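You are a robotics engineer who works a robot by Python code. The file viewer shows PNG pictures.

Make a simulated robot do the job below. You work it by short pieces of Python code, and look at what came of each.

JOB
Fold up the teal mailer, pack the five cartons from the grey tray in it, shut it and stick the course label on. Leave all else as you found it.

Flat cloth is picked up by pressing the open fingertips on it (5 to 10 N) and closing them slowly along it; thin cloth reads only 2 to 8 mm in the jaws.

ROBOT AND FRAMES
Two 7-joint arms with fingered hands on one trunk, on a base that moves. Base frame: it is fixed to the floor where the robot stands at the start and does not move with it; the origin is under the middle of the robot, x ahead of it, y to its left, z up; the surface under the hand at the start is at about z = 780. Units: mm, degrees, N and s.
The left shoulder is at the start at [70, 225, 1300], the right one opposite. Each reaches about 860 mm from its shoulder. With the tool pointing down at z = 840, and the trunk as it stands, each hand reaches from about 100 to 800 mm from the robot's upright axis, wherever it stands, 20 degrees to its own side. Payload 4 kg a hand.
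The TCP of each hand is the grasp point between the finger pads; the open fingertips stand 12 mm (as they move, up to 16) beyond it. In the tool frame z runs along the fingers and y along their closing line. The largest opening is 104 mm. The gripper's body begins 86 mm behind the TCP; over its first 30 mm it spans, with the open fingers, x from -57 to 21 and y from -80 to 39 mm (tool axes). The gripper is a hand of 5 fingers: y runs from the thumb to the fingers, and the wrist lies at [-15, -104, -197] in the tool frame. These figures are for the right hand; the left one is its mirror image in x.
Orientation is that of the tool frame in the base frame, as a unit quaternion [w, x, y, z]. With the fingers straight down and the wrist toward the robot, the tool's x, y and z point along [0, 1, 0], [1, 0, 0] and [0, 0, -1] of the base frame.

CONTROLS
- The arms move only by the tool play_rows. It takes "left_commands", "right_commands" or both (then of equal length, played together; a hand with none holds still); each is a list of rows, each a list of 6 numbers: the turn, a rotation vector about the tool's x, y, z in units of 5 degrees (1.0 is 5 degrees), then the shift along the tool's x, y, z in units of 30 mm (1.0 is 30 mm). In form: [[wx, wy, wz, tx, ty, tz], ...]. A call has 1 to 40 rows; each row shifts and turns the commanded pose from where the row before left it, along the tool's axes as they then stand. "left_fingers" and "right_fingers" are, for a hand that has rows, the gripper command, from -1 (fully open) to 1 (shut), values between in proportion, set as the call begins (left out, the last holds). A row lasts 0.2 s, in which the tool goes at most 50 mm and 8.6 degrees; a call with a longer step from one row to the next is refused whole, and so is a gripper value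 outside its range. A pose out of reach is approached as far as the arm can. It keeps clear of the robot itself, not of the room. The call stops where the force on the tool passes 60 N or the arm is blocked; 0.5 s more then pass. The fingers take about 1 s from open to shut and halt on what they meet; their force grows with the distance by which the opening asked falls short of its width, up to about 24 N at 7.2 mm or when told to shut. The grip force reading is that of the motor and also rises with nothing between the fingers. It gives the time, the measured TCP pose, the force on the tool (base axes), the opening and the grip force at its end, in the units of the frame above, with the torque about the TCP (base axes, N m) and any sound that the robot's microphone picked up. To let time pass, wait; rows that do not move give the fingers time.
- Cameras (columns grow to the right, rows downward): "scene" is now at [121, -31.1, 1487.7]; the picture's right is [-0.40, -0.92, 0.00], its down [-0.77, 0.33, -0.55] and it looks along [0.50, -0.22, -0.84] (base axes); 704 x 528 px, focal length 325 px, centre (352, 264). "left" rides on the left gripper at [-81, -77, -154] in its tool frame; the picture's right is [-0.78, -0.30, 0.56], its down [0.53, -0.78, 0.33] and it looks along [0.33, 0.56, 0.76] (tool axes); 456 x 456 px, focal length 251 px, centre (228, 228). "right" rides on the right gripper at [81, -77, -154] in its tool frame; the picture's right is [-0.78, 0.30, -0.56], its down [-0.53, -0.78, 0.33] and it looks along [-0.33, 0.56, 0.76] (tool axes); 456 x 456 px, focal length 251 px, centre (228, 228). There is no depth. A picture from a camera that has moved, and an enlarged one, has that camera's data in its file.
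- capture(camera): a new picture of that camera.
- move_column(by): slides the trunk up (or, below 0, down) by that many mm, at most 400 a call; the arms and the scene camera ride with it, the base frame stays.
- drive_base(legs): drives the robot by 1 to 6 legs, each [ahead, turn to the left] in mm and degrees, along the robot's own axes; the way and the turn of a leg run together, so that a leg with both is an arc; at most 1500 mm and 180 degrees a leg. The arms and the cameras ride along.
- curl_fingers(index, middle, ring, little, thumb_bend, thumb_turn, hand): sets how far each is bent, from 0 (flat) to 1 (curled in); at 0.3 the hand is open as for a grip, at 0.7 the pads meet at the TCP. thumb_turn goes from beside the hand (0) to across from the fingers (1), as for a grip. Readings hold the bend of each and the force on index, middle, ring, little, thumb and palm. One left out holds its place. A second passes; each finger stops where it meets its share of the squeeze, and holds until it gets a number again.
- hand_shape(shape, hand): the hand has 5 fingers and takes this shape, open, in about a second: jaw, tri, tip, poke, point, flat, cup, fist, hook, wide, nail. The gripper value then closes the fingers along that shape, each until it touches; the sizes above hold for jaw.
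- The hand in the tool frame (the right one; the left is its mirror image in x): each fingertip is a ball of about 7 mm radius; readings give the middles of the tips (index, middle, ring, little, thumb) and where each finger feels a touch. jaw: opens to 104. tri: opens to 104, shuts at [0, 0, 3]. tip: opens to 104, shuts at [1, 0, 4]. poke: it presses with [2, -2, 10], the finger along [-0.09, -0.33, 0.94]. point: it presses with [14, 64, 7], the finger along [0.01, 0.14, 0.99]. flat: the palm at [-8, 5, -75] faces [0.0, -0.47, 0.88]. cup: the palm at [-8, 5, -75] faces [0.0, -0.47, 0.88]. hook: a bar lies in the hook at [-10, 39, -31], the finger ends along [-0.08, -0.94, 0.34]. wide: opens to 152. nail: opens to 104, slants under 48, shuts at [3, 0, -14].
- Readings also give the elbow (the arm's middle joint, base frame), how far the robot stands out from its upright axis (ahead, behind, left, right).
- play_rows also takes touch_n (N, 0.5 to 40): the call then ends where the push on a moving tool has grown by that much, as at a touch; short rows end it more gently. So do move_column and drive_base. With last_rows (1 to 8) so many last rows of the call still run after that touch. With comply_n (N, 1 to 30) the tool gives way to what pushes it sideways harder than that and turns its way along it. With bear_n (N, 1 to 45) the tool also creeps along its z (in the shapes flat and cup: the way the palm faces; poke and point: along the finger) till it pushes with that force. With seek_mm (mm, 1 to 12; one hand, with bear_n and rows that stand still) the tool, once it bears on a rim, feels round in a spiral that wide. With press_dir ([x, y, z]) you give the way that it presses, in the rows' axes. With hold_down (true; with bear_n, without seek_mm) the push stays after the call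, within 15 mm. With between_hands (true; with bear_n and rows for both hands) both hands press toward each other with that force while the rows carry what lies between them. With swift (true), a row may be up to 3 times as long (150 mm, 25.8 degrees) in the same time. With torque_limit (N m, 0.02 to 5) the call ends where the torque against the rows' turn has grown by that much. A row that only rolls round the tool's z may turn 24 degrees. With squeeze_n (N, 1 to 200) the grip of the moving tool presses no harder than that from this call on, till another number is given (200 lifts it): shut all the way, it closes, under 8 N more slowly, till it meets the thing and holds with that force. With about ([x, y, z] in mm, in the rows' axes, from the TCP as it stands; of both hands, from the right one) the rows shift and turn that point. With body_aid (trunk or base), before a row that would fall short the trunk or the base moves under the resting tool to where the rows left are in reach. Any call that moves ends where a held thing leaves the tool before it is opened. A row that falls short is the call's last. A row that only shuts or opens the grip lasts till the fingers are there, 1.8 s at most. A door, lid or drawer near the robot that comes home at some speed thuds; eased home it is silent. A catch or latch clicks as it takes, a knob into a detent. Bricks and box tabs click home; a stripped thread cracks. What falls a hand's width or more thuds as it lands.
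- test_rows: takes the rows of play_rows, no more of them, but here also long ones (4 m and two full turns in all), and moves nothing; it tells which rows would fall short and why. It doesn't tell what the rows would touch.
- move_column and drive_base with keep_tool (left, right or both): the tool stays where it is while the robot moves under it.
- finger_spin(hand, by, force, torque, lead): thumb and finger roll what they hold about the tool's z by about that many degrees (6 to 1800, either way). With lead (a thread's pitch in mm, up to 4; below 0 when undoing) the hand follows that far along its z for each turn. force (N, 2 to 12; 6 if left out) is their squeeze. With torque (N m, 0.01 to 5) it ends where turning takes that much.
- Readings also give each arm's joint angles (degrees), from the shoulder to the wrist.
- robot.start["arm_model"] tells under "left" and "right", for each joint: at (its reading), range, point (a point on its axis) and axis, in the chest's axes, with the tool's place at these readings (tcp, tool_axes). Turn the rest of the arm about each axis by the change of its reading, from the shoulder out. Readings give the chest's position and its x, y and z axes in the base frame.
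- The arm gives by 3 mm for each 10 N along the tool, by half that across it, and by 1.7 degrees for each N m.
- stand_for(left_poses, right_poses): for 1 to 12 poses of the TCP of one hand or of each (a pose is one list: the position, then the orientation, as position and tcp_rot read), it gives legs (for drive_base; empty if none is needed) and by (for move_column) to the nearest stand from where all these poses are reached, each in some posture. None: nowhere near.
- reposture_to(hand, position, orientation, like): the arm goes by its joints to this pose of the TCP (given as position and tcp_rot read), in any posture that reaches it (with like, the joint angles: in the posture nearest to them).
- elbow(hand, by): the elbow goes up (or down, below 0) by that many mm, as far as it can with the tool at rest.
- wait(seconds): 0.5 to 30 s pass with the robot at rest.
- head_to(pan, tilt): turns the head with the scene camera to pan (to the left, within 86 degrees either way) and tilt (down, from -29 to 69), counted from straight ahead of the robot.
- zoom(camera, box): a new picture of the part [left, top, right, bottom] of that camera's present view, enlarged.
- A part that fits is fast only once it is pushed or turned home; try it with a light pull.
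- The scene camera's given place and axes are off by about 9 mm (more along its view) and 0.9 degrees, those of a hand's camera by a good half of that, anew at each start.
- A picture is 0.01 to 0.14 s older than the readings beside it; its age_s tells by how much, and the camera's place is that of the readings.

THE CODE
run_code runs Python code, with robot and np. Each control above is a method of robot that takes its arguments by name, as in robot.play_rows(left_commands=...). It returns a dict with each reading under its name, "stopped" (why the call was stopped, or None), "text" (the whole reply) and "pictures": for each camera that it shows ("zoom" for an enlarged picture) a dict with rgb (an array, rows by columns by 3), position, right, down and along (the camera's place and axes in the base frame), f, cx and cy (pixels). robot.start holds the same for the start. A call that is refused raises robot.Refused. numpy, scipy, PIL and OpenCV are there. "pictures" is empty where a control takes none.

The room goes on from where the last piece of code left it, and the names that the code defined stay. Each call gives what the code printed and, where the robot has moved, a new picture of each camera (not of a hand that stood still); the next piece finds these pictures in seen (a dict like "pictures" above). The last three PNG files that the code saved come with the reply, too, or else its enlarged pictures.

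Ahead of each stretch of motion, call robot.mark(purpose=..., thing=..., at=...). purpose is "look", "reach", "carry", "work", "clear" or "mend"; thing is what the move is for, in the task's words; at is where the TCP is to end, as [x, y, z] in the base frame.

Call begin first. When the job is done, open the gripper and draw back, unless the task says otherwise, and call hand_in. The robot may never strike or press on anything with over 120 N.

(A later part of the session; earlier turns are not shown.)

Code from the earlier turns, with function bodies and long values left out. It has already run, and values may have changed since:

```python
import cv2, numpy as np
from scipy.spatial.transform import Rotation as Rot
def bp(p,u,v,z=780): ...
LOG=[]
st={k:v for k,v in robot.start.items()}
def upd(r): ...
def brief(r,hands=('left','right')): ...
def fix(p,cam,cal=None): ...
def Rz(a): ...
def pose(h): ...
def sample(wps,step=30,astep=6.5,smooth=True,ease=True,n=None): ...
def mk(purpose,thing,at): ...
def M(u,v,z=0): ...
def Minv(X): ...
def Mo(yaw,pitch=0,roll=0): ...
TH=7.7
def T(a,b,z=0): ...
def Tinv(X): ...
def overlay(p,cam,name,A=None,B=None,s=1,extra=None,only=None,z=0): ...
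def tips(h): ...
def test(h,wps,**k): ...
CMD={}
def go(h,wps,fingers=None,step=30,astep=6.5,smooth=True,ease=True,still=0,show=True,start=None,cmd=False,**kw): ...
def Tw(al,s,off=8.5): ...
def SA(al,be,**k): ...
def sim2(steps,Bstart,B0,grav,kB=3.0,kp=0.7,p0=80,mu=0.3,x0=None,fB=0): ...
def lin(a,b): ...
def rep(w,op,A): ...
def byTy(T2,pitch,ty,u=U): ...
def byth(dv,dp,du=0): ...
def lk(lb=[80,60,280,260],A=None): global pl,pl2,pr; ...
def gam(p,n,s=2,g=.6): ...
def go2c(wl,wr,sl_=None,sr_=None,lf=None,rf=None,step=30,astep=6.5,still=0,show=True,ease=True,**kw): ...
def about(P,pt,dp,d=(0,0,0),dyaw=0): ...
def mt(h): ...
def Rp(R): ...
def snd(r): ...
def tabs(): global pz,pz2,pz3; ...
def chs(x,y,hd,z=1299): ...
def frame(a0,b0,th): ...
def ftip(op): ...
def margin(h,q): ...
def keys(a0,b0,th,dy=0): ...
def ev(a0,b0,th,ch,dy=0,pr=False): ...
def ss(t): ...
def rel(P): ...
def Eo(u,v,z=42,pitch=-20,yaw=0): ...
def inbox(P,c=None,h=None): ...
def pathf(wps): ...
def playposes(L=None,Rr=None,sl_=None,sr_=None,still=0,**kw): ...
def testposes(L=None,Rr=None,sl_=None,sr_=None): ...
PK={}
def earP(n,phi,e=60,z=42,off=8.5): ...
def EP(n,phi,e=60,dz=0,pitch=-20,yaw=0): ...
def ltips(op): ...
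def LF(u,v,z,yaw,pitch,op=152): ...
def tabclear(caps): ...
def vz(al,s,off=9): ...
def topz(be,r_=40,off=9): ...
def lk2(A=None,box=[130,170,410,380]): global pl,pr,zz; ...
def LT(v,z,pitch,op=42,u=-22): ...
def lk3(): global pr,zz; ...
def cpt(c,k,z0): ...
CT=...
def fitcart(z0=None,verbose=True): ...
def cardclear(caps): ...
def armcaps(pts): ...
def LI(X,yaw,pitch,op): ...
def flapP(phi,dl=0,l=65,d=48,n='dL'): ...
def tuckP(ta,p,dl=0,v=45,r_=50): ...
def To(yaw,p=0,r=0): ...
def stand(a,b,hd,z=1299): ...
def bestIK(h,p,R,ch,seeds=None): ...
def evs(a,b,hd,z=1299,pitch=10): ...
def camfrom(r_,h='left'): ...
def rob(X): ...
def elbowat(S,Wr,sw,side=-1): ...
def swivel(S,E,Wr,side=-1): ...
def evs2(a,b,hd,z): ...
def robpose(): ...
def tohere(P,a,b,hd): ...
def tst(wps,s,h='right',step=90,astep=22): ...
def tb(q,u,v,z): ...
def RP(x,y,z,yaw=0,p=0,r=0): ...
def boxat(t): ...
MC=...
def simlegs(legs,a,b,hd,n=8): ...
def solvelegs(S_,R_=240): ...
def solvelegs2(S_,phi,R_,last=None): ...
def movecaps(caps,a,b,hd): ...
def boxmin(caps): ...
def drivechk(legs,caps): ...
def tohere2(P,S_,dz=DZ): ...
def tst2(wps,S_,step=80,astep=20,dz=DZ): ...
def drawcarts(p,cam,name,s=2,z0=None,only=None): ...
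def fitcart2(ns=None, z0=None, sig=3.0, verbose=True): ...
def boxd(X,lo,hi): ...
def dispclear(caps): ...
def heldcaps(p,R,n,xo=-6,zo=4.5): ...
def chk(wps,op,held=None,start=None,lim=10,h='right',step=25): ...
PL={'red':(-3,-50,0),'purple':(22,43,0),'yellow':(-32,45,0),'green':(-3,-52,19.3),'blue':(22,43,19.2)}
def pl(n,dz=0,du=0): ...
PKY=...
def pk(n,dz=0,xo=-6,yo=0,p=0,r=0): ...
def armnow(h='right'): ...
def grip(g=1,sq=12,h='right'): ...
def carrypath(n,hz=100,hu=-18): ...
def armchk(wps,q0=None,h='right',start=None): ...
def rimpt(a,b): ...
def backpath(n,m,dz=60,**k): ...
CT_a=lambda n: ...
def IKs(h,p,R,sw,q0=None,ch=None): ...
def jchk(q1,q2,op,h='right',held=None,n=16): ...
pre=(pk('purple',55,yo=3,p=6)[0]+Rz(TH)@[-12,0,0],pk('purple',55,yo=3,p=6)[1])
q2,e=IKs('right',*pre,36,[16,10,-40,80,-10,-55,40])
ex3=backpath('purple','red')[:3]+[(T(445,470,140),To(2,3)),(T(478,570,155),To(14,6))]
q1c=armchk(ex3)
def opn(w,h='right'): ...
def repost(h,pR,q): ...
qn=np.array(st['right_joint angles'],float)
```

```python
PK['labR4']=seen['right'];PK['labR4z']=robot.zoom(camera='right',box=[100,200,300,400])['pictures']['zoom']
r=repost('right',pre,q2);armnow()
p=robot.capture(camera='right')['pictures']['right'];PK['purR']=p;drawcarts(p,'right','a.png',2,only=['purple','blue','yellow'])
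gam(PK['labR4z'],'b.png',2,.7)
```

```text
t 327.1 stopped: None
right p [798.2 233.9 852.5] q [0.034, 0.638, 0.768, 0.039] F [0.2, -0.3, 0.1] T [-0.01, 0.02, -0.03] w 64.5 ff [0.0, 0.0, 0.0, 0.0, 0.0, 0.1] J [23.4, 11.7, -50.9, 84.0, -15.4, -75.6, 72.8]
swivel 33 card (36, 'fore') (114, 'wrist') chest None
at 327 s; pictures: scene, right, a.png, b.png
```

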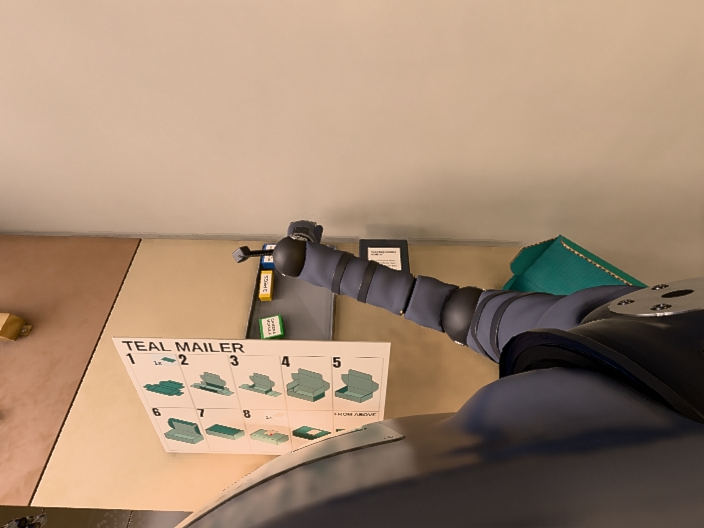

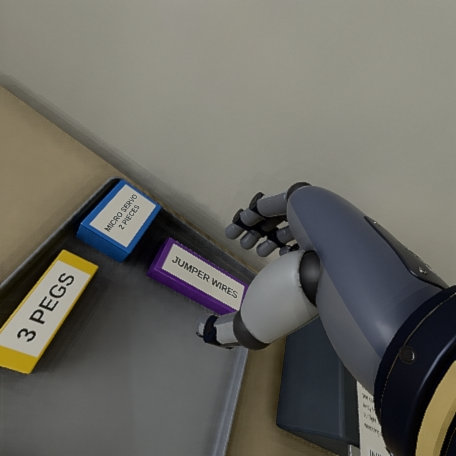

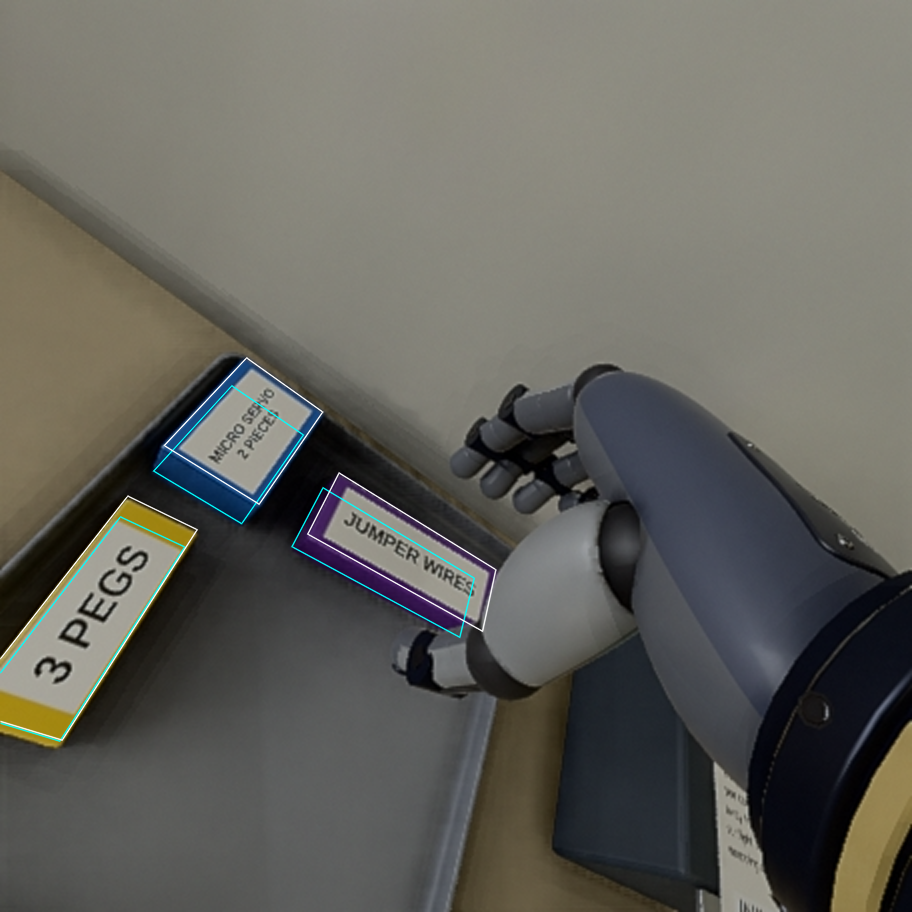

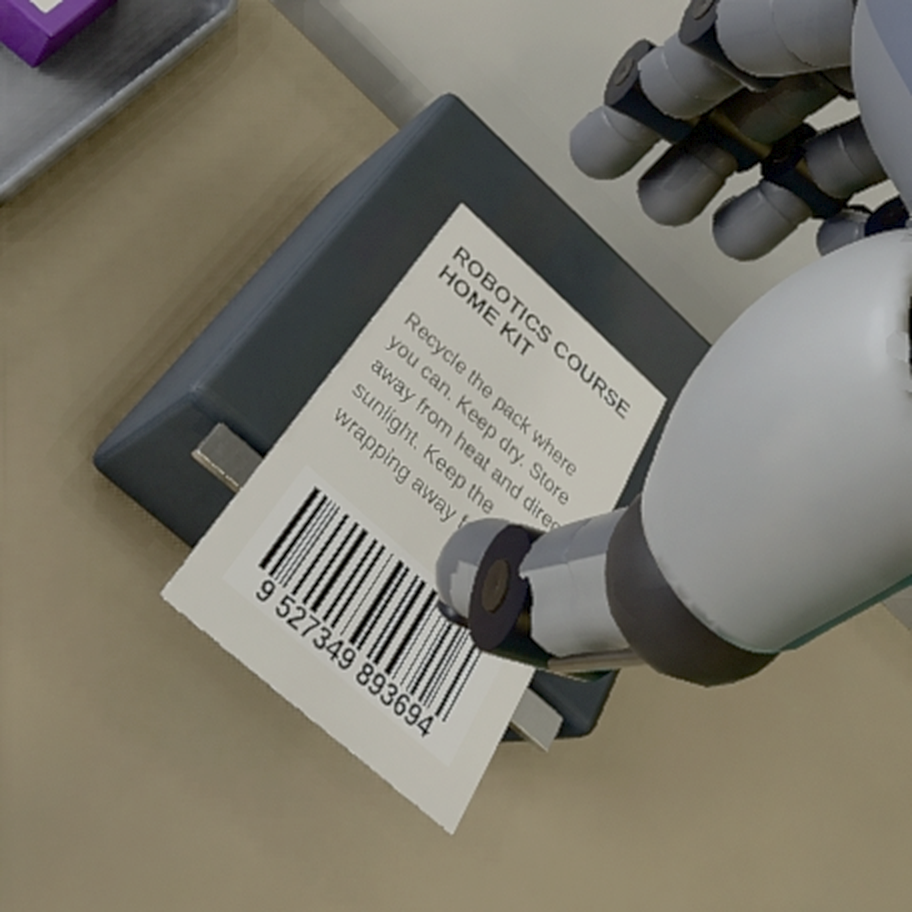

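```python
g=pk('purple',.3,yo=2,p=6)
r=go('right',[pk('purple',28,yo=4,p=6),g],fingers=1-48/52,step=14,cmd=True);armnow();print([Tinv(t).round(1).tolist() for t in tips('right')])
if not r['stopped'] and np.abs(r['right_wrist_force']).max()<3 and max(r['right_finger forces'])<1: grip()
```

```text
t 328.6 stopped: None
right p [813.  235.9 799.5] q [0.034, 0.638, 0.769, 0.04] F [0.4, 0.4, 2.6] T [-0.03, 0.09, -0.02] w 48.1 ff [0.1, 0.0, 0.0, 0.0, 2.8, 0.0] J [23.7, 9.1, -50.9, 71.1, -17.9, -65.3, 76.3]
{'right_touch': [None, None, None, None, [4.7, -36.3, 11.9]], "right joints allow a turn about the tool's z of": [50.0, -70.0]}
 rows 6 err [1.9 0.1 1.2] 0.2
swivel 33 card (32, 'fore') (138, 'wrist') chest None
[[570.4, 756.6, 18.0], [571.2, 739.7, 18.8], [572.9, 723.4, 23.0], [574.5, 708.6, 34.7], [508.8, 746.9, 13.1]]
at 329 s; pictures: scene, right
```

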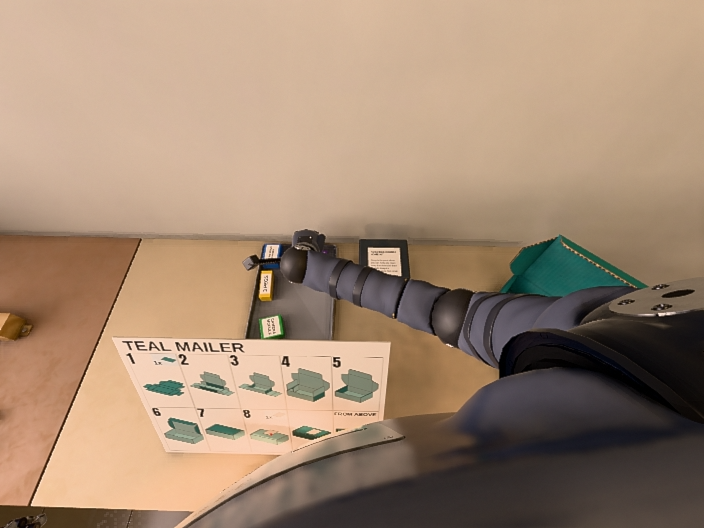

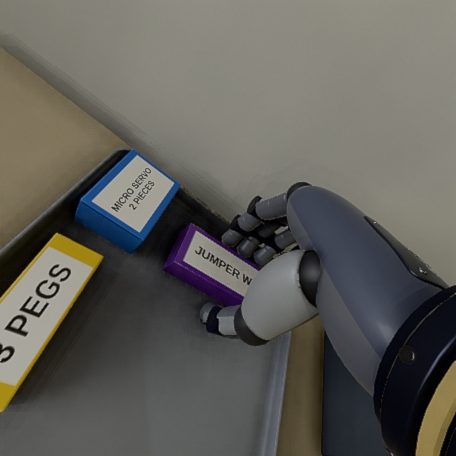

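```python
g2=(CMD['right'][0]+[0,0,1.2],CMD['right'][1])
r=playposes(Rr=[g2],still=2,right_fingers=1,squeeze_n=12);print(st['right_fingertips'],r.get('right_touch'))
```

```text
right p [812.8, 236.3, 799.4] F [0.1, 0.3, 0.5] T [0.0, 0.03, 0.04] w 32.8 ff [1.3, 0.2, 1.4, 0.0, 3.0, 0.0] J [ 24.  10. -52.  71. -17. -66.  77.] err [ 1.7  0.5 -0.1] 0.2
t 329.7 stopped None heard None
[[6.2, 21.9, 3.8], [-11.5, 20.8, 3.6], [-26.8, 20.6, 1.2], [-42.7, 21.0, -12.3], [-0.2, -27.3, 2.7]] [[6.8, 14.8, 3.3], None, [-27.1, 15.6, 0.4], None, [0.6, -20.8, 3.7]]
at 330 s; pictures: scene, right
```

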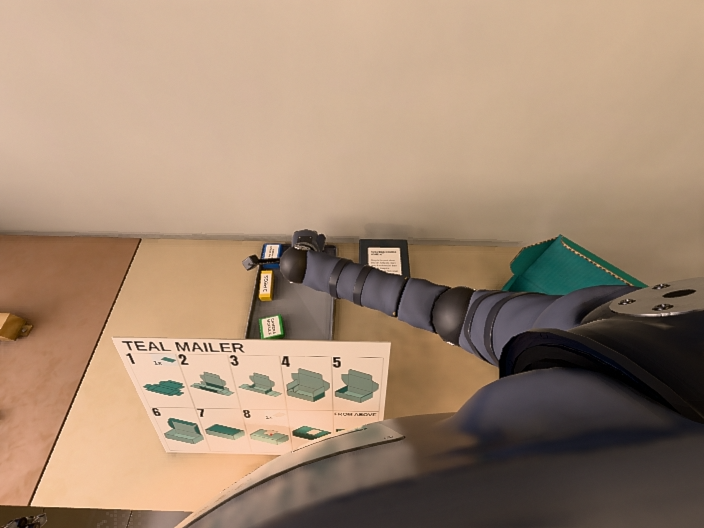

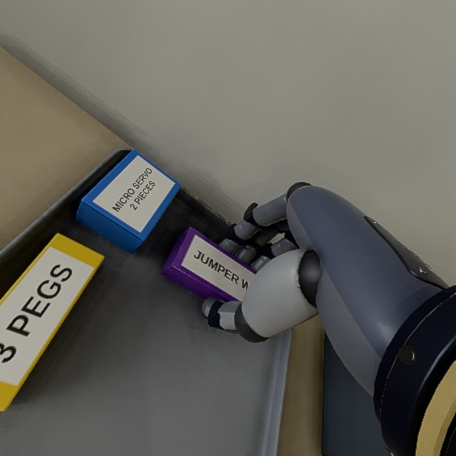

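```python
r=upd(robot.capture(camera='right'));print(r.keys());print(st['right_finger forces'],st['right_gripper_width'])
PL['purple']=(15,43,0)
plp=lambda dz=0,du=0:(M(18+du,49,15.3+dz),Mo(0,6))
wps=[(pk('purple',55,yo=3,p=6)[0]+Rz(TH)@[-10,0,0],pk('purple',p=6)[1]),(T(500,670,122),To(2,6)),(T(450,500,132),To(-4,6)),(M(-56,160,120),Mo(20,6)),(M(-12,55,100),Mo(0,6))]
chk(wps+[plp(35,-6),plp()],40,'purple',lim=12);armchk(wps+[plp()]);test('right',wps+[plp()])
```

```text
dict_keys(['stopped', 'text', 'taken', 'pictures'])
[1.3, 0.2, 1.4, 0.0, 3.0, 0.0] 32.8
n 28 box {'f1p-B': (6, 27), 'f1p-lid': (10, 26), 'f1m-lid': (11, 26), 'f0d-base': (7, 27), 'f1d-base': (7, 27), 'f2d-base': (11, 27), 'thumb-base': (1, 27), 'cart-base': (-1, 27), 'f1m-B': (7, 27), 'f2p-B': (11, 27), 'f2m-B': (12, 27)} disp (32, 'cart', 5) card (69, 'wrist', 10)
arm-card (37, 'fore', 0) arm-box {} swivel,err [(33, 0), (34, 0), (37, 0), (41, 0), (46, 0), (55, 0), (65, 0), (76, 0), (91, 0), (109, 0), (128, 0), (143, 0), (139, 0), (130, 0)] J [-40.  65. -26. 108. -14. -66. 135.]
every row is in reach
at 330 s; pictures: scene
```

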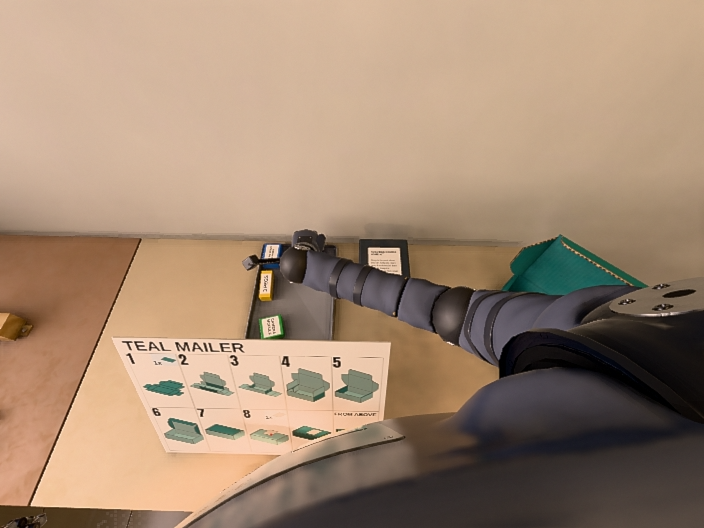

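```python
r=upd(test('right',wps));print(r['right_finger forces'],r['right_gripper_width'],r['right_fingertips'])
if r['right_finger forces'][4]>7:
    mk('carry','purple carton',plp()[0])
    r=go('right',wps,step=40,astep=7,cmd=True);armnow();print(st['right_fingertips'])
    p=robot.capture(camera='right')['pictures']['right'];PK['boxR6']=p;overlay(p,'right','a.png',s=2)
```

```text
every row is in reach
Traceback (most recent call last):
  File "code170", line 1, in <module>
    r=upd(test('right',wps));print(r['right_finger forces'],r['right_gripper_width'],r['right_fingertips'])
                                   ~^^^^^^^^^^^^^^^^^^^^^^^
KeyError: 'right_finger forces'
at 330 s; pictures: scene
```

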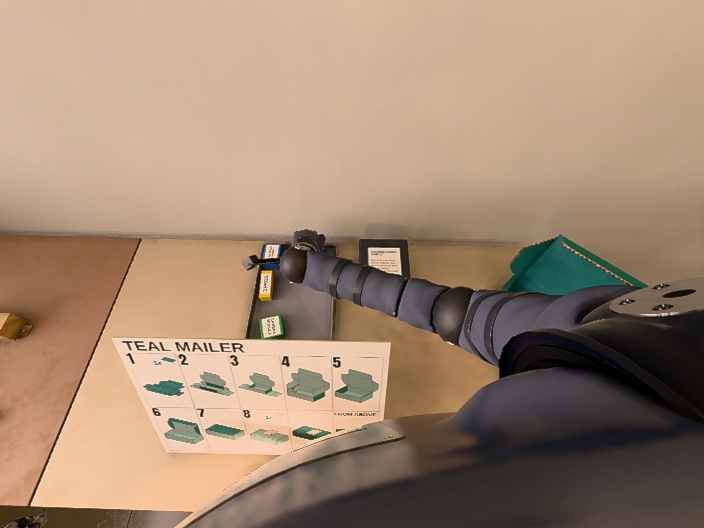

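```python
r=upd(robot.wait(seconds=.5));print(r['right_finger forces'],r['right_gripper_width'],r['right_fingertips'])
if r['right_finger forces'][4]>7:
    mk('carry','purple carton',plp()[0])
    r=go('right',wps,step=40,astep=7,cmd=True);armnow();print(st['right_fingertips'])
    p=robot.capture(camera='right')['pictures']['right'];PK['boxR6']=p;overlay(p,'right','a.png',s=2)
```

```text
[6.1, 3.0, 1.4, 0.0, 10.7, 0.0] 31.0 [[6.4, 22.1, 4.3], [-11.3, 22.4, 3.1], [-27.0, 21.1, 1.7], [-42.9, 18.5, -12.2], [0.6, -24.3, 2.6]]
t 334.1 stopped: None
right p [ 705.1 -280.3  882.9] q [0.049, 0.883, 0.467, 0.026] F [0.4, -1.0, -0.3] T [0.04, -0.04, -0.01] w 30.5 ff [6.0, 2.6, 2.0, 0.0, 10.6, 0.1] J [-51.8, 81.0, -20.1, 126.4, -8.4, -77.6, 145.2]
{'right_touch': [[6.6, 17.4, 2.7], [-11.0, 15.5, 3.0], [-26.9, 15.8, -0.1], None, [-0.9, -18.9, 2.9]], "right joints allow a turn about the tool's z of": [80.0, -160.0]}
 rows 17 err [2.  0.1 0.1] 0.4
swivel 142 card (195, 'fore') (178, 'cam') chest None
[[5.9, 21.4, 3.1], [-11.4, 22.1, 3.6], [-27.6, 21.5, -0.4], [-42.9, 18.5, -12.2], [-1.2, -23.6, 2.5]]
at 334 s; pictures: scene, right, a.png
```

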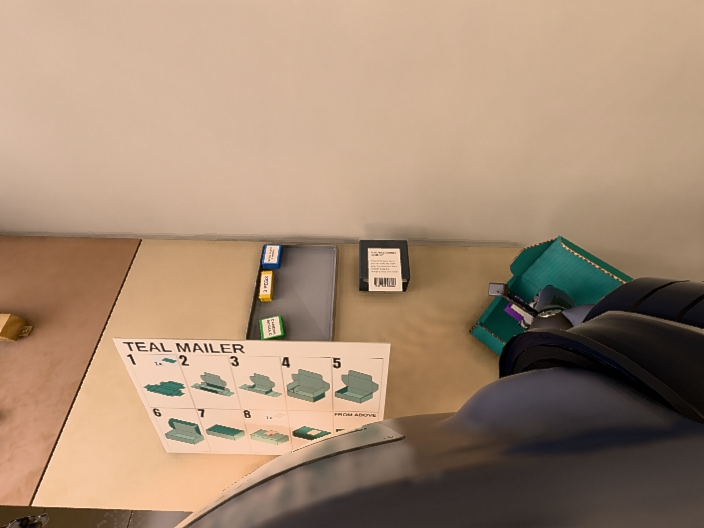

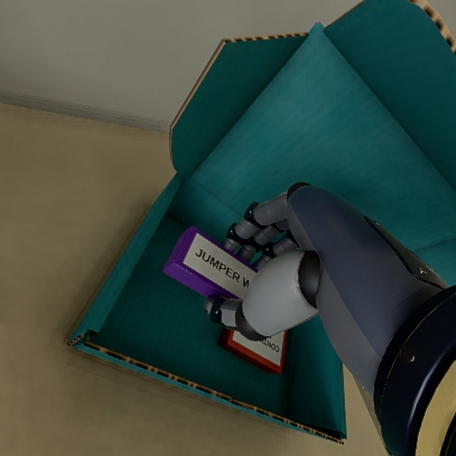

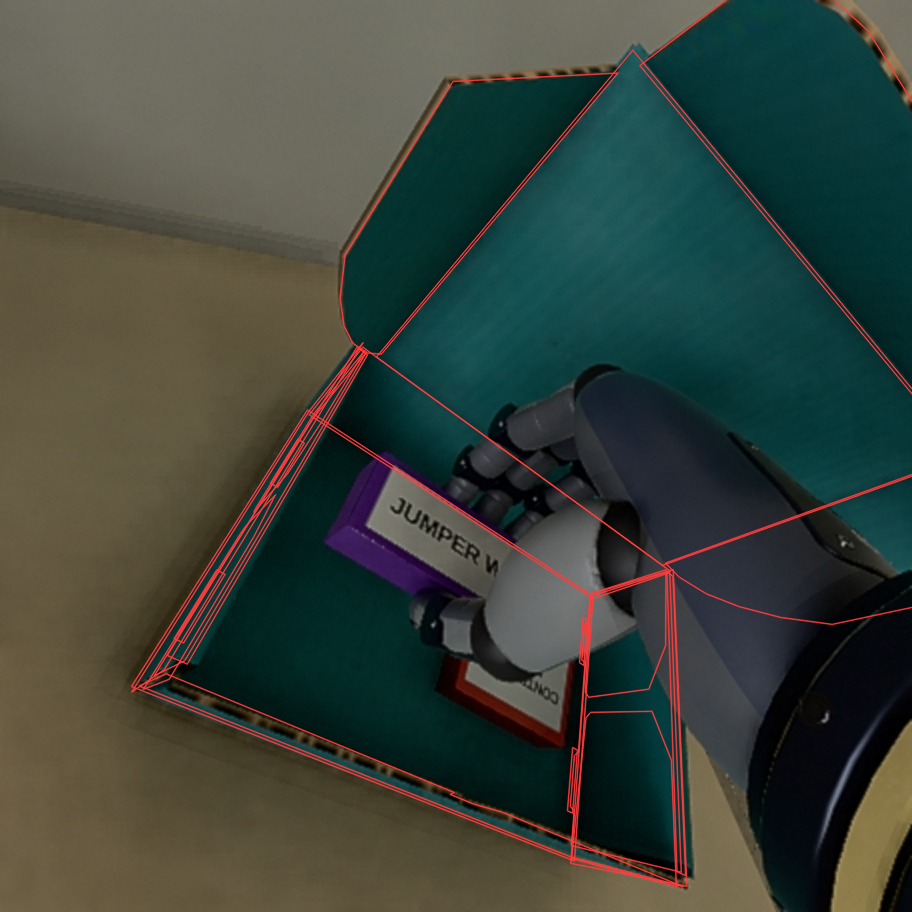

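```python
q=fix(PK['boxR6'],'right')
def mb(q,u,v,z,s=2): return Minv(bp(q,u/s,v/s,MC[2]+z)).round(1)[:2].tolist()
print('red bottom FL',mb(q,436,688,0),'bottom FR',mb(q,562,747,0),'top FL',mb(q,445,680,19.3))
z=pose('right')[0][2]-MC[2]-15.3
print('TCP',Minv(pose('right')[0]),'purple left end: top back',mb(q,384,454,z+19.2),'top front',mb(q,350,524,z+19.2),'bottom front',mb(q,327,541,z))
pz=robot.zoom(camera='right',box=[50,150,250,350])['pictures']['zoom'];PK['boxR6z']=pz;gam(pz,'a.png',2,.55)
```

```text
red bottom FL [-30.7, -10.4] bottom FR [-29.2, -108.0] top FL [-31.3, -2.9]
TCP [-10.4  56.2 100.1] purple left end: top back [4.2, 99.4] top front [-28.6, 100.1] bottom front [-28.5, 100.1]
at 334 s; pictures: a.png
```

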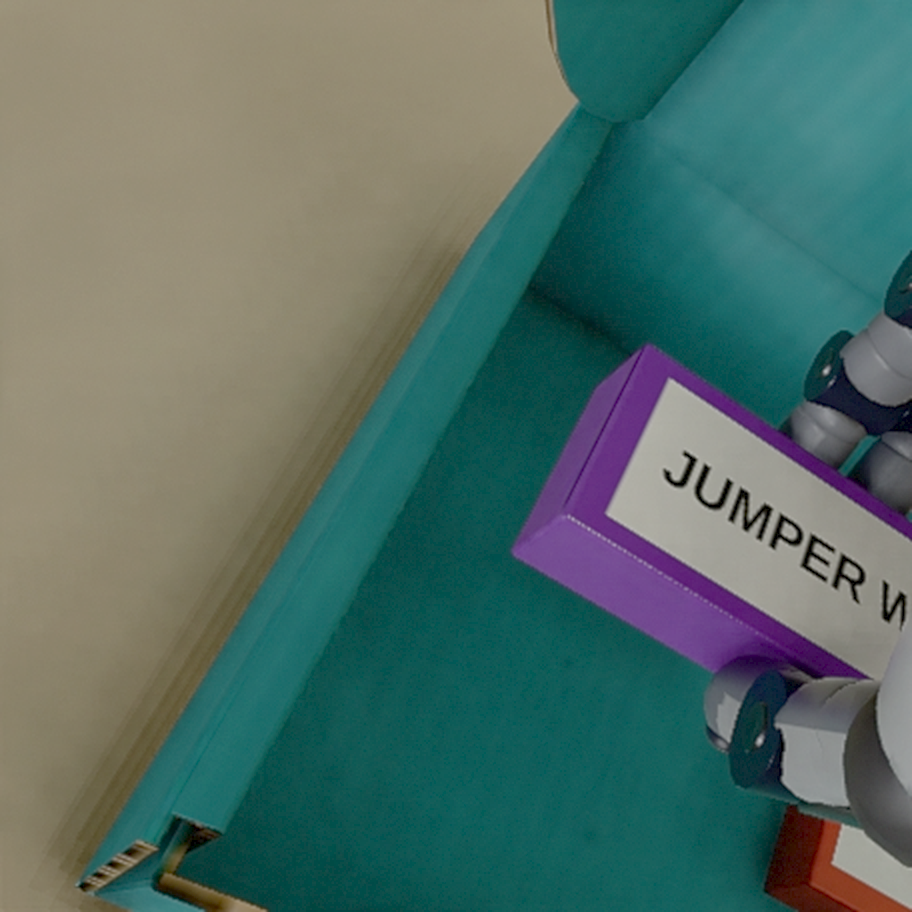

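```python
plp=lambda dz=0,du=0:(M(17.5+du,50,15.4+dz),Mo(0,6))
r=go('right',[plp(35,-7),plp()],step=22,still=1,cmd=True);print(Minv(pose('right')[0]));print(st['right_fingertips'])
```

```text
t 335.7 stopped: None
right p [ 726.4 -300.5  798.4] q [0.049, 0.884, 0.464, 0.024] F [0.3, 0.3, 1.5] T [0.0, 0.04, 0.04] w 30.6 ff [6.2, 2.9, 2.2, 0.0, 11.2, 0.0] J [-39.1, 64.1, -25.2, 107.0, -13.9, -66.1, 134.0]
{'right_touch': [[6.6, 17.4, 2.6], [-10.8, 16.1, 3.5], [-27.4, 16.0, -0.4], None, [-1.7, -19.0, 2.7]], "right joints allow a turn about the tool's z of": [130.0, -90.0]}
 rows 7 err [1.8 0.7 0.2] 0.3
[18.6 51.6 15.6]
[[5.9, 21.4, 3.1], [-11.4, 22.1, 3.6], [-27.6, 21.5, -0.4], [-42.9, 18.5, -12.2], [-1.2, -23.6, 2.5]]
at 336 s; pictures: scene, right
```

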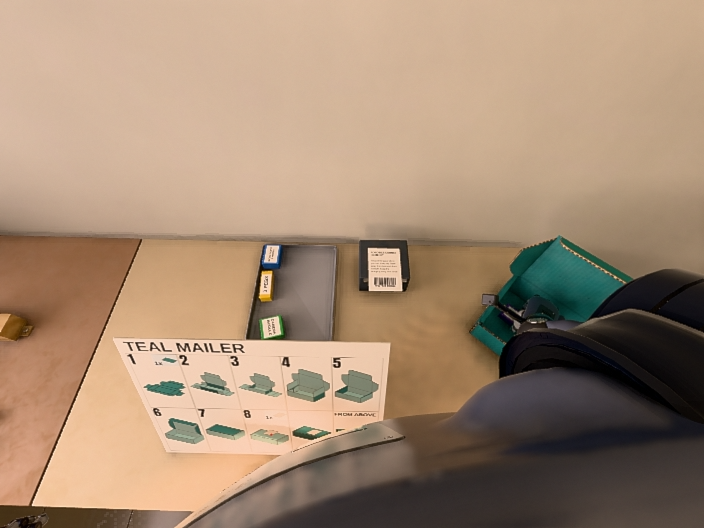

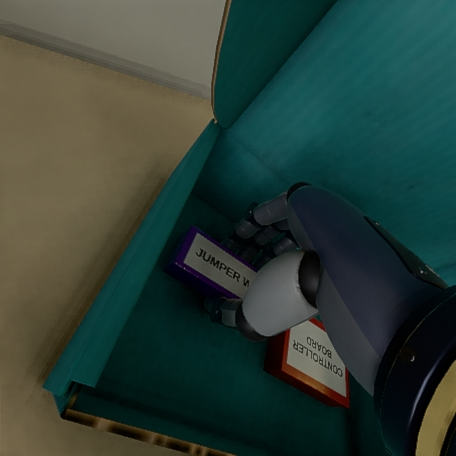

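```python
PK['boxR7']=seen['right'];p=dict(PK['boxR7']);p['rgb']=(255*(p['rgb']/255.)**.55).astype(np.uint8);overlay(p,'right','a.png',s=2,only=['base','F','B','oL','sL','iL'])
def off(pR,a=0,b=0,z=0): return (pR[0]+Rz(TH)@np.array([a,b,z],float),pR[1])
pre=off(pk('green',50),a=18,b=-6)
ex=[(M(8,53,60),Mo(0,6)),(M(-22,70,108),Mo(5,5)),(M(-56,160,120),Mo(25,3)),(T(450,500,132),To(35)),(T(440,660,122),To(78)),pre]
chk(ex+[pk('green',22),pk('green')],60,lim=15);armchk(ex+[pk('green')]);test('right',ex+[pk('green')])
```

```text
n 34 box {'f0m-B': (14, 0), 'f1p-B': (11, 0), 'f1m-B': (8, 0), 'f1d-B': (10, 0), 'f2m-B': (12, 0), 'f2d-B': (13, 0), 'f0m-lid': (15, 0), 'f1p-lid': (7, 0), 'f1m-lid': (8, 0), 'f1d-lid': (15, 0), 'f2p-lid': (13, 0), 'f2m-lid': (12, 0), 'f2d-lid': (14, 0)} disp (37, 'thumb', 23) card (35, 'cam', 32)
arm-card (65, 'fore', 16) arm-box {} swivel,err [(135, 0), (143, 0), (132, 0), (116, 0), (107, 0), (103, 0), (99, 0), (95, 0), (89, 0), (83, 0), (77, 0), (73, 0), (68, 0), (64, 0), (61, 0), (59, 0), (57, 0)] J [ 34.  19. -75.  80.  58. -42. -32.]
every row is in reach
at 336 s; pictures: scene, a.png
```

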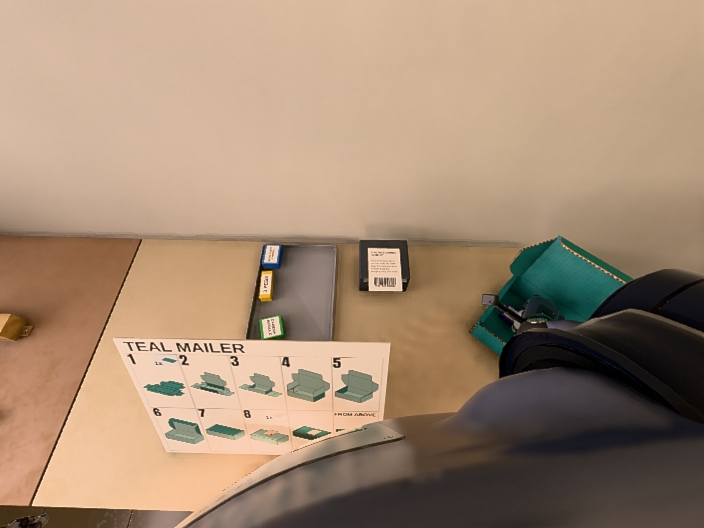

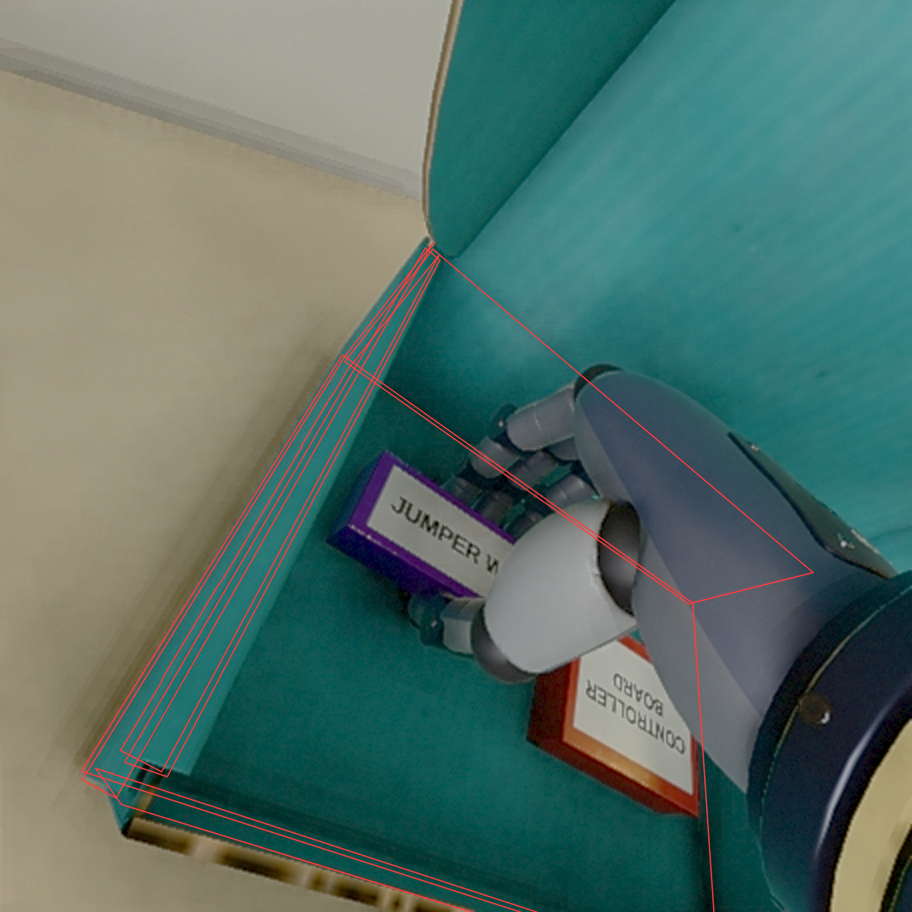

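```python
mk('clear','purple carton',ex[1][0])
r=opn(42)
mk('reach','green carton',pk('green')[0])
r=go('right',[(M(14,51,38),Mo(0,6))]+ex[1:],step=40,astep=7.5,cmd=True);armnow()
p=robot.capture(camera='right')['pictures']['right'];PK['grnR']=p;drawcarts(p,'right','a.png',2,only=['green','blue','yellow'])
```

```text
t 337.0 stopped: None
right p [ 726.1 -300.7  798.5] q [0.047, 0.884, 0.464, 0.024] F [0.6, -0.2, 0.9] T [0.07, 0.05, -0.02] w 42.0 ff [0.0, 0.0, 0.0, 0.1, 1.5, 0.0] J [-39.2, 64.2, -25.2, 107.1, -13.8, -66.1, 134.0]
{'left_mean force': [0.04, -0.06, -0.11], 'right_mean force': [0.48, -0.29, 1.51], 'right_touch': [None, None, None, None, [3.0, -34.5, 11.2]], "right joints allow a turn about the tool's z of": [130.0, -90.0]}
t 342.3 stopped: None
right p [632.1 265.8 847.8] q [0.0, -0.197, 0.98, -0.002] F [0.2, 0.1, 0.0] T [0.0, -0.01, 0.01] w 42.1 ff [0.0, 0.1, 0.0, 0.0, 0.0, 0.1] J [37.7, 23.2, -73.3, 88.1, 59.6, -47.7, -28.0]
{"right joints allow a turn about the tool's z of": [110.0, -150.0]}
 rows 24 err [ 0.7 -0.3 -0.2] 0.3
swivel 59 card (92, 'fore') (39, 'cam') chest None
at 342 s; pictures: scene, right, a.png
```

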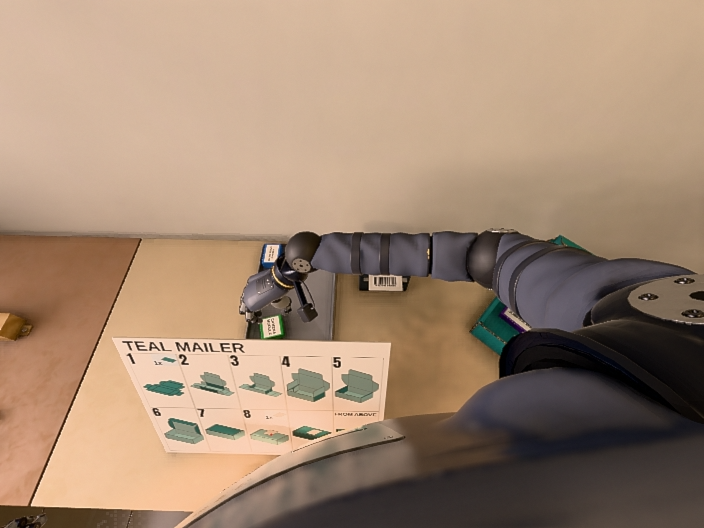

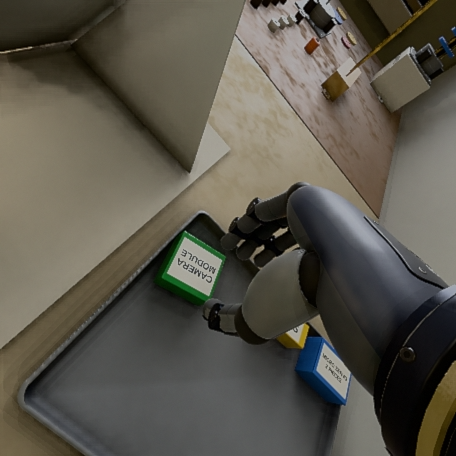

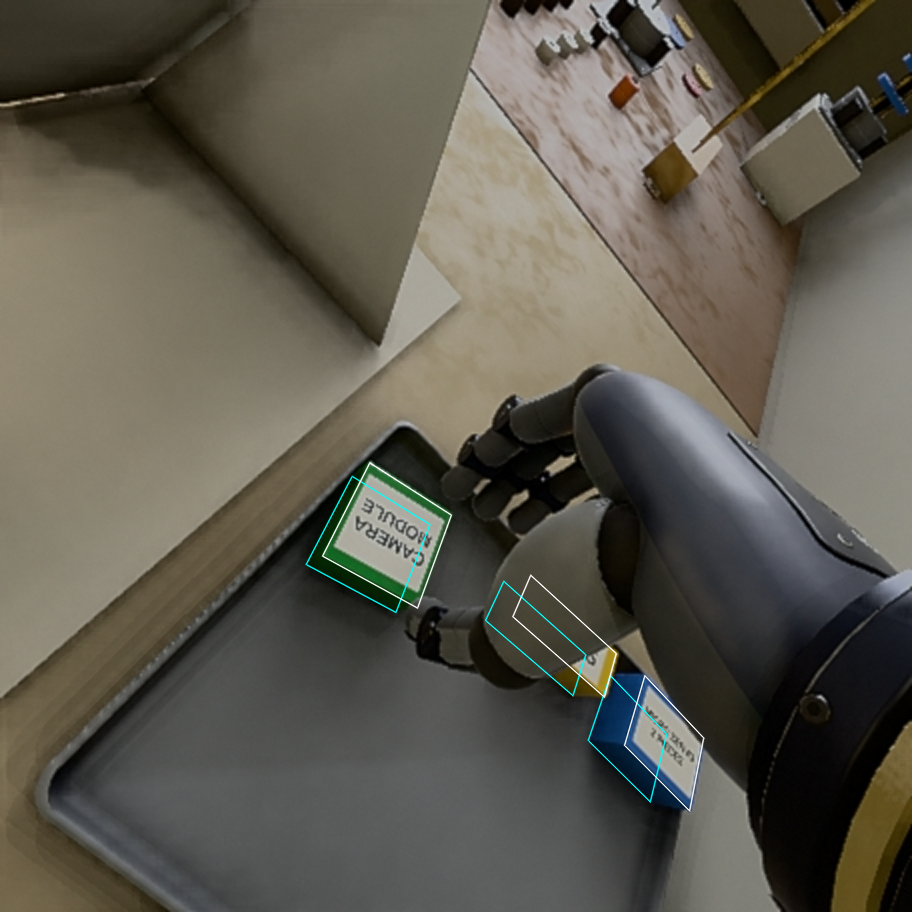

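```python
g=pk('green',.5,xo=-9,yo=1)
r=go('right',[pk('green',27,xo=-9,yo=1),g],fingers=1-63/52,step=13,cmd=True);armnow();print([Tinv(t).round(1).tolist() for t in tips('right')])
if not r['stopped'] and np.abs(r['right_wrist_force']).max()<3 and max(r['right_finger forces'])<1: grip()
```

```text
t 343.7 stopped: None
right p [610.8 267.9 796.5] q [-0.001, -0.195, 0.981, 0.0] F [0.2, -0.2, 1.0] T [0.0, 0.04, -0.05] w 61.3 ff [0.6, 0.0, 0.0, 0.0, 0.0, 0.1] J [33.7, 19.6, -75.2, 81.0, 57.4, -42.0, -30.6]
{'right_touch': [[12.7, 41.4, 1.3], None, None, None, None], "right joints allow a turn about the tool's z of": [90.0, -100.0]}
 rows 6 err [ 0.4  0.4 -2. ] 0.1
swivel 57 card (64, 'fore') (46, 'cam') chest None
[[327.7, 844.3, 13.1], [344.5, 848.0, 12.6], [360.7, 852.8, 15.4], [374.7, 857.8, 28.9], [354.2, 768.5, 13.3]]
t 345.2 stopped: None
right p [610.8 268.1 797. ] q [0.0, -0.196, 0.981, 0.0] F [0.0, 1.2, -0.3] T [0.0, -0.01, -0.02] w 44.4 ff [6.9, 3.4, 1.2, 0.0, 11.5, 0.0] J [33.8, 19.6, -75.2, 81.1, 57.3, -42.0, -30.6]
{'left_mean force': [0.04, 0.17, 0.01], 'right_mean force': [0.13, 0.11, 0.33], 'right_touch': [[6.3, 25.1, 3.9], [-11.2, 23.3, 4.6], [-28.1, 23.7, 0.5], None, [-0.6, -24.9, 2.6]], "right joints allow a turn about the tool's z of": [90.0, -100.0]}
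[[5.8, 28.4, 3.3], [-11.4, 29.8, 3.7], [-27.5, 29.3, 0.0], [-42.8, 25.8, -11.8], [-0.1, -31.3, 2.5]]
at 345 s; pictures: scene, right
```

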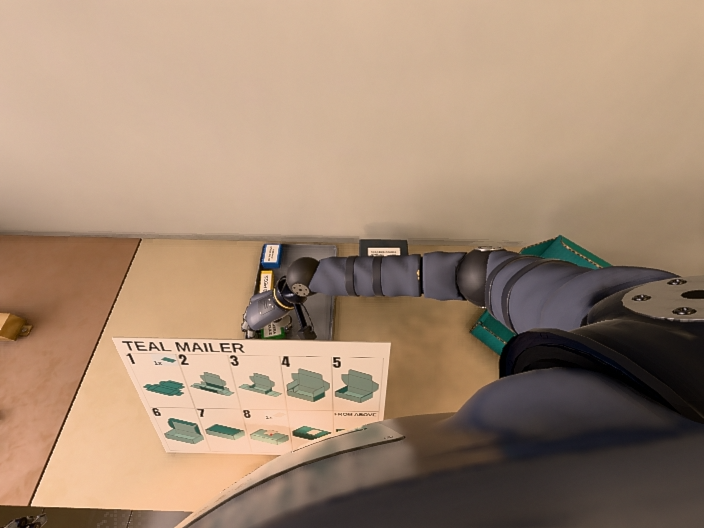

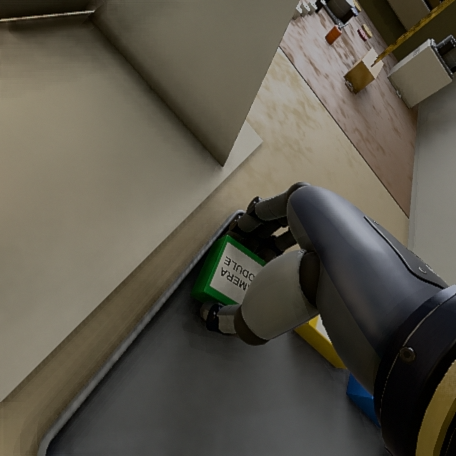

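```python
plg=lambda dz=0,du=0,dv=0:(M(-3+du,-43+dv,33+dz),Mo(0))
wps=[pk('green',24,xo=-9,yo=1),off(pk('green',55),a=20,b=-10),(T(440,660,122),To(78)),(T(450,500,132),To(35)),(M(-56,160,122),Mo(22)),(M(-22,-10,102),Mo(0)),plg(22,-2,3),plg()]
chk(wps,50,'green',lim=15);armchk(wps);rt=test('right',wps)
n=len(sample([CMD['right']]+wps,step=36,astep=7.2));print(n)
if 'every row' in rt['text'] and n<40:
    mk('carry','green carton',plg()[0])
    r=go('right',wps,step=36,astep=7.2,still=1,cmd=True);print(Minv(pose('right')[0]))
```

```text
n 37 box {} disp (34, 'cart', 9) card (32, 'cam', 0)
arm-card (83, 'fore', 0) arm-box {} swivel,err [(58, 0), (61, 0), (63, 0), (67, 0), (72, 0), (75, 0), (80, 0), (86, 0), (91, 0), (95, 0), (98, 0), (100, 0), (104, 0), (115, 0), (144, 0), (167, 0), (-178, 0), (-176, 0), (175, 0)] J [-53.  82. -34. 111. -19. -59. 163.]
every row is in reach
29
t 351.5 stopped: None
right p [ 653.4 -366.5  817. ] q [-0.001, 0.885, 0.466, 0.0] F [-0.6, -0.5, 1.7] T [0.01, 0.01, -0.02] w 43.7 ff [5.8, 3.5, 2.0, 0.1, 11.1, 0.1] J [-45.9, 83.5, -42.6, 111.0, -18.6, -60.0, 164.7]
{'right_touch': [[5.9, 25.7, 3.8], [-10.5, 24.4, 3.5], [-27.7, 24.0, 0.2], None, [0.2, -26.3, 3.2]], "right joints allow a turn about the tool's z of": [130.0, -70.0]}
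 rows 30 err [-1.6 -0.3  1.2] 0.1
[ -4.2 -44.1  34.2]
at 351 s; pictures: scene, right
```

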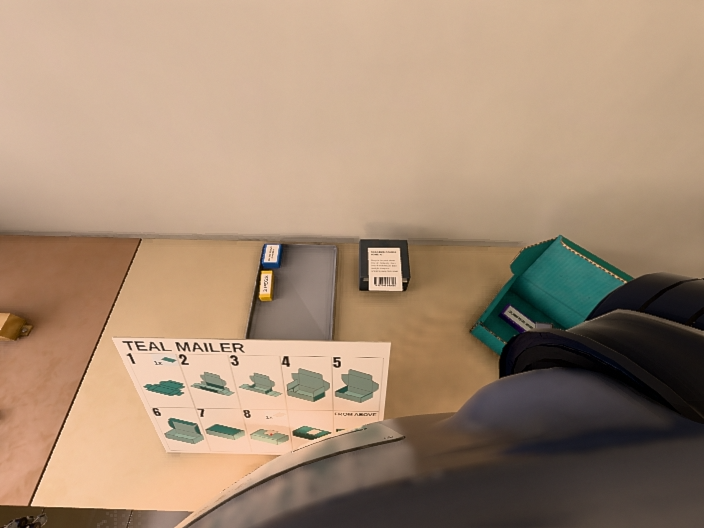

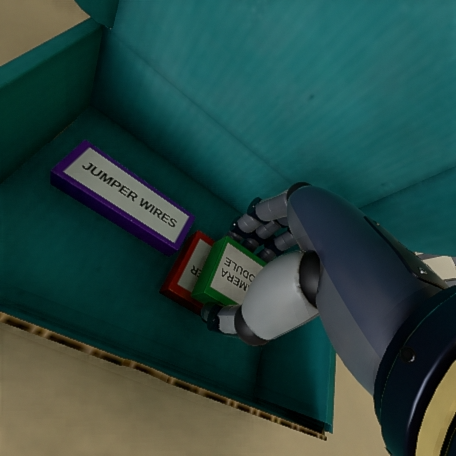

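```python
PK['boxR8']=seen['right'];q=fix(PK['boxR8'],'right')
pz=robot.zoom(camera='right',box=[30,110,258,338])['pictures']['zoom'];PK['boxR8z']=pz;gam(pz,'a.png',2,.55)
print('purple top',[mb(q,u,v,19.2,1) for u,v in((87,141),(53,170),(175,244),(195,214))])
def sc(n,op,d,zb,xo=-6):
    # pose with the finger balls' centre d mm from the carton's left face, at height zb
    R=To(PKY[n]);yb=op/2+7.3
    return (np.array([*CT[n][:2],zb+4.3])+R@np.array([-xo,CT[n][4]/2+d-yb,0]),R)
pre=sc('yellow',40,10,850)
ex=[(M(-6,-41,58),Mo(0)),(M(-24,-5,108),Mo(2)),(M(-56,160,122),Mo(24)),(T(450,500,132),To(35)),(T(462,680,120),To(72)),pre]
chk(ex,58,lim=15);armchk(ex+[sc('yellow',40,0,794.5)]);test('right',ex+[sc('yellow',40,0,794.5)])
```

```text
purple top [[34.7, 94.4], [0.5, 95.7], [0.9, 1.5], [34.9, -2.0]]
n 34 box {} disp (37, 'thumb', 25) card (69, 'cam', 21)
arm-card (104, 'fore', 17) arm-box {} swivel,err [(-176, 0), (-180, 0), (165, 0), (145, 0), (124, 0), (113, 0), (107, 0), (103, 0), (98, 0), (91, 0), (83, 0), (76, 0), (71, 0), (68, 0), (64, 0), (61, 0), (60, 0), (59, 0)] J [ 40.  15. -70.  62.  68. -40. -39.]
every row is in reach
at 351 s; pictures: scene, a.png
```

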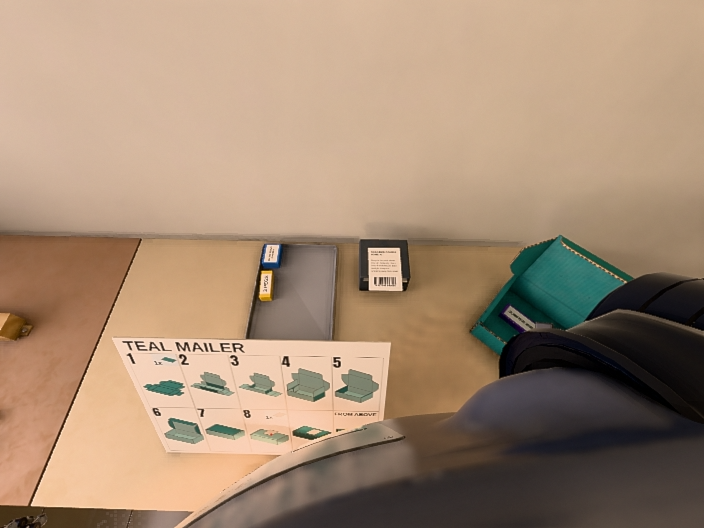

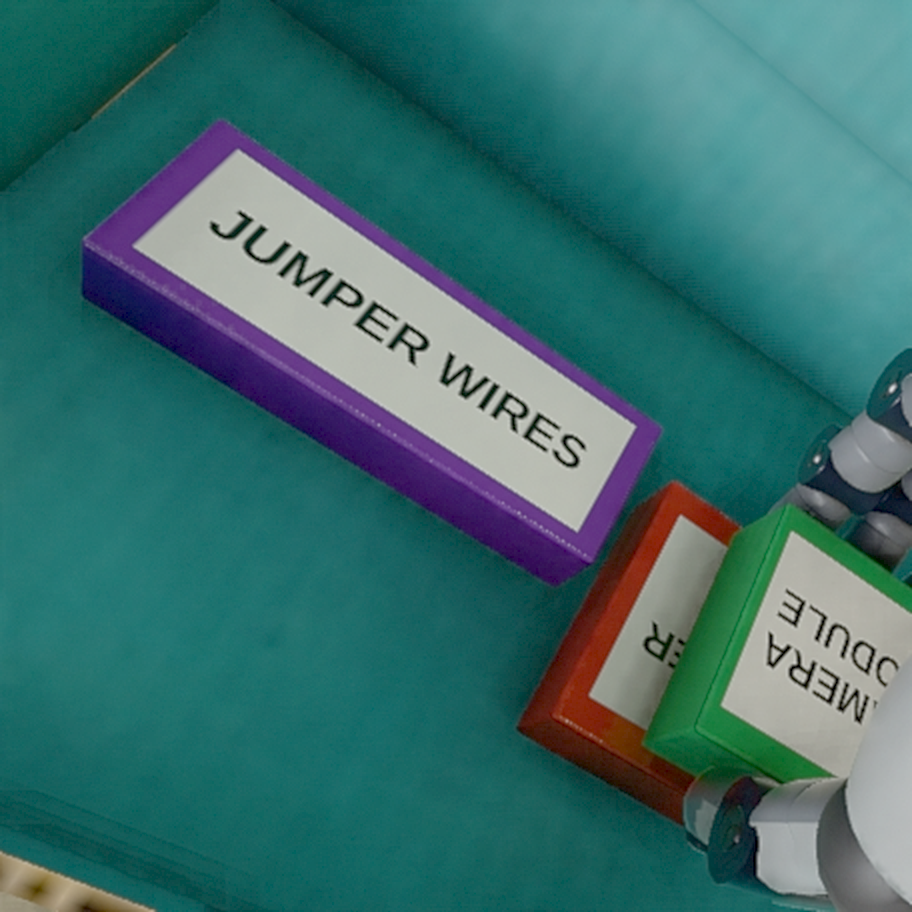

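```python
mk('clear','green carton',ex[1][0])
r=opn(58)
mk('reach','yellow carton',pk('yellow')[0])
r=go('right',ex,step=40,astep=7.5,cmd=True);armnow()
p=robot.capture(camera='right')['pictures']['right'];PK['yelR']=p;drawcarts(p,'right','a.png',2,only=['blue','yellow'])
pz=robot.zoom(camera='right',box=[120,170,320,370])['pictures']['zoom'];PK['yelRz']=pz
pz=dict(pz);pz['rgb']=(255*(pz['rgb']/255.)**.6).astype(np.uint8);drawcarts(pz,'right','b.png',2,only=['blue','yellow'])
```

```text
t 352.6 stopped: None
right p [ 653.9 -366.6  816.7] q [-0.001, 0.885, 0.466, 0.0] F [-0.1, 0.2, -0.3] T [-0.05, 0.0, 0.0] w 57.8 ff [0.1, 0.0, 0.0, 0.1, 0.0, 0.0] J [-45.9, 83.5, -42.6, 111.0, -18.6, -60.0, 164.6]
{'left_mean force': [-0.11, -0.02, -0.28], 'right_mean force': [0.04, -0.08, 0.71], "right joints allow a turn about the tool's z of": [130.0, -70.0]}
t 357.9 stopped: None
right p [717.3 309.9 854.6] q [0.001, -0.104, 0.995, 0.001] F [-0.3, 0.3, -0.2] T [-0.01, 0.0, -0.01] w 58.0 ff [0.0, 0.0, 0.1, 0.0, 0.0, 0.0] J [44.2, 17.5, -70.8, 72.2, 64.5, -45.2, -28.0]
{"right joints allow a turn about the tool's z of": [100.0, -60.0]}
 rows 24 err [-0.1  0.6  0.3] 0.2
swivel 61 card (125, 'fore') (105, 'cam') chest None
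at 358 s; pictures: scene, right, a.png, b.png
```

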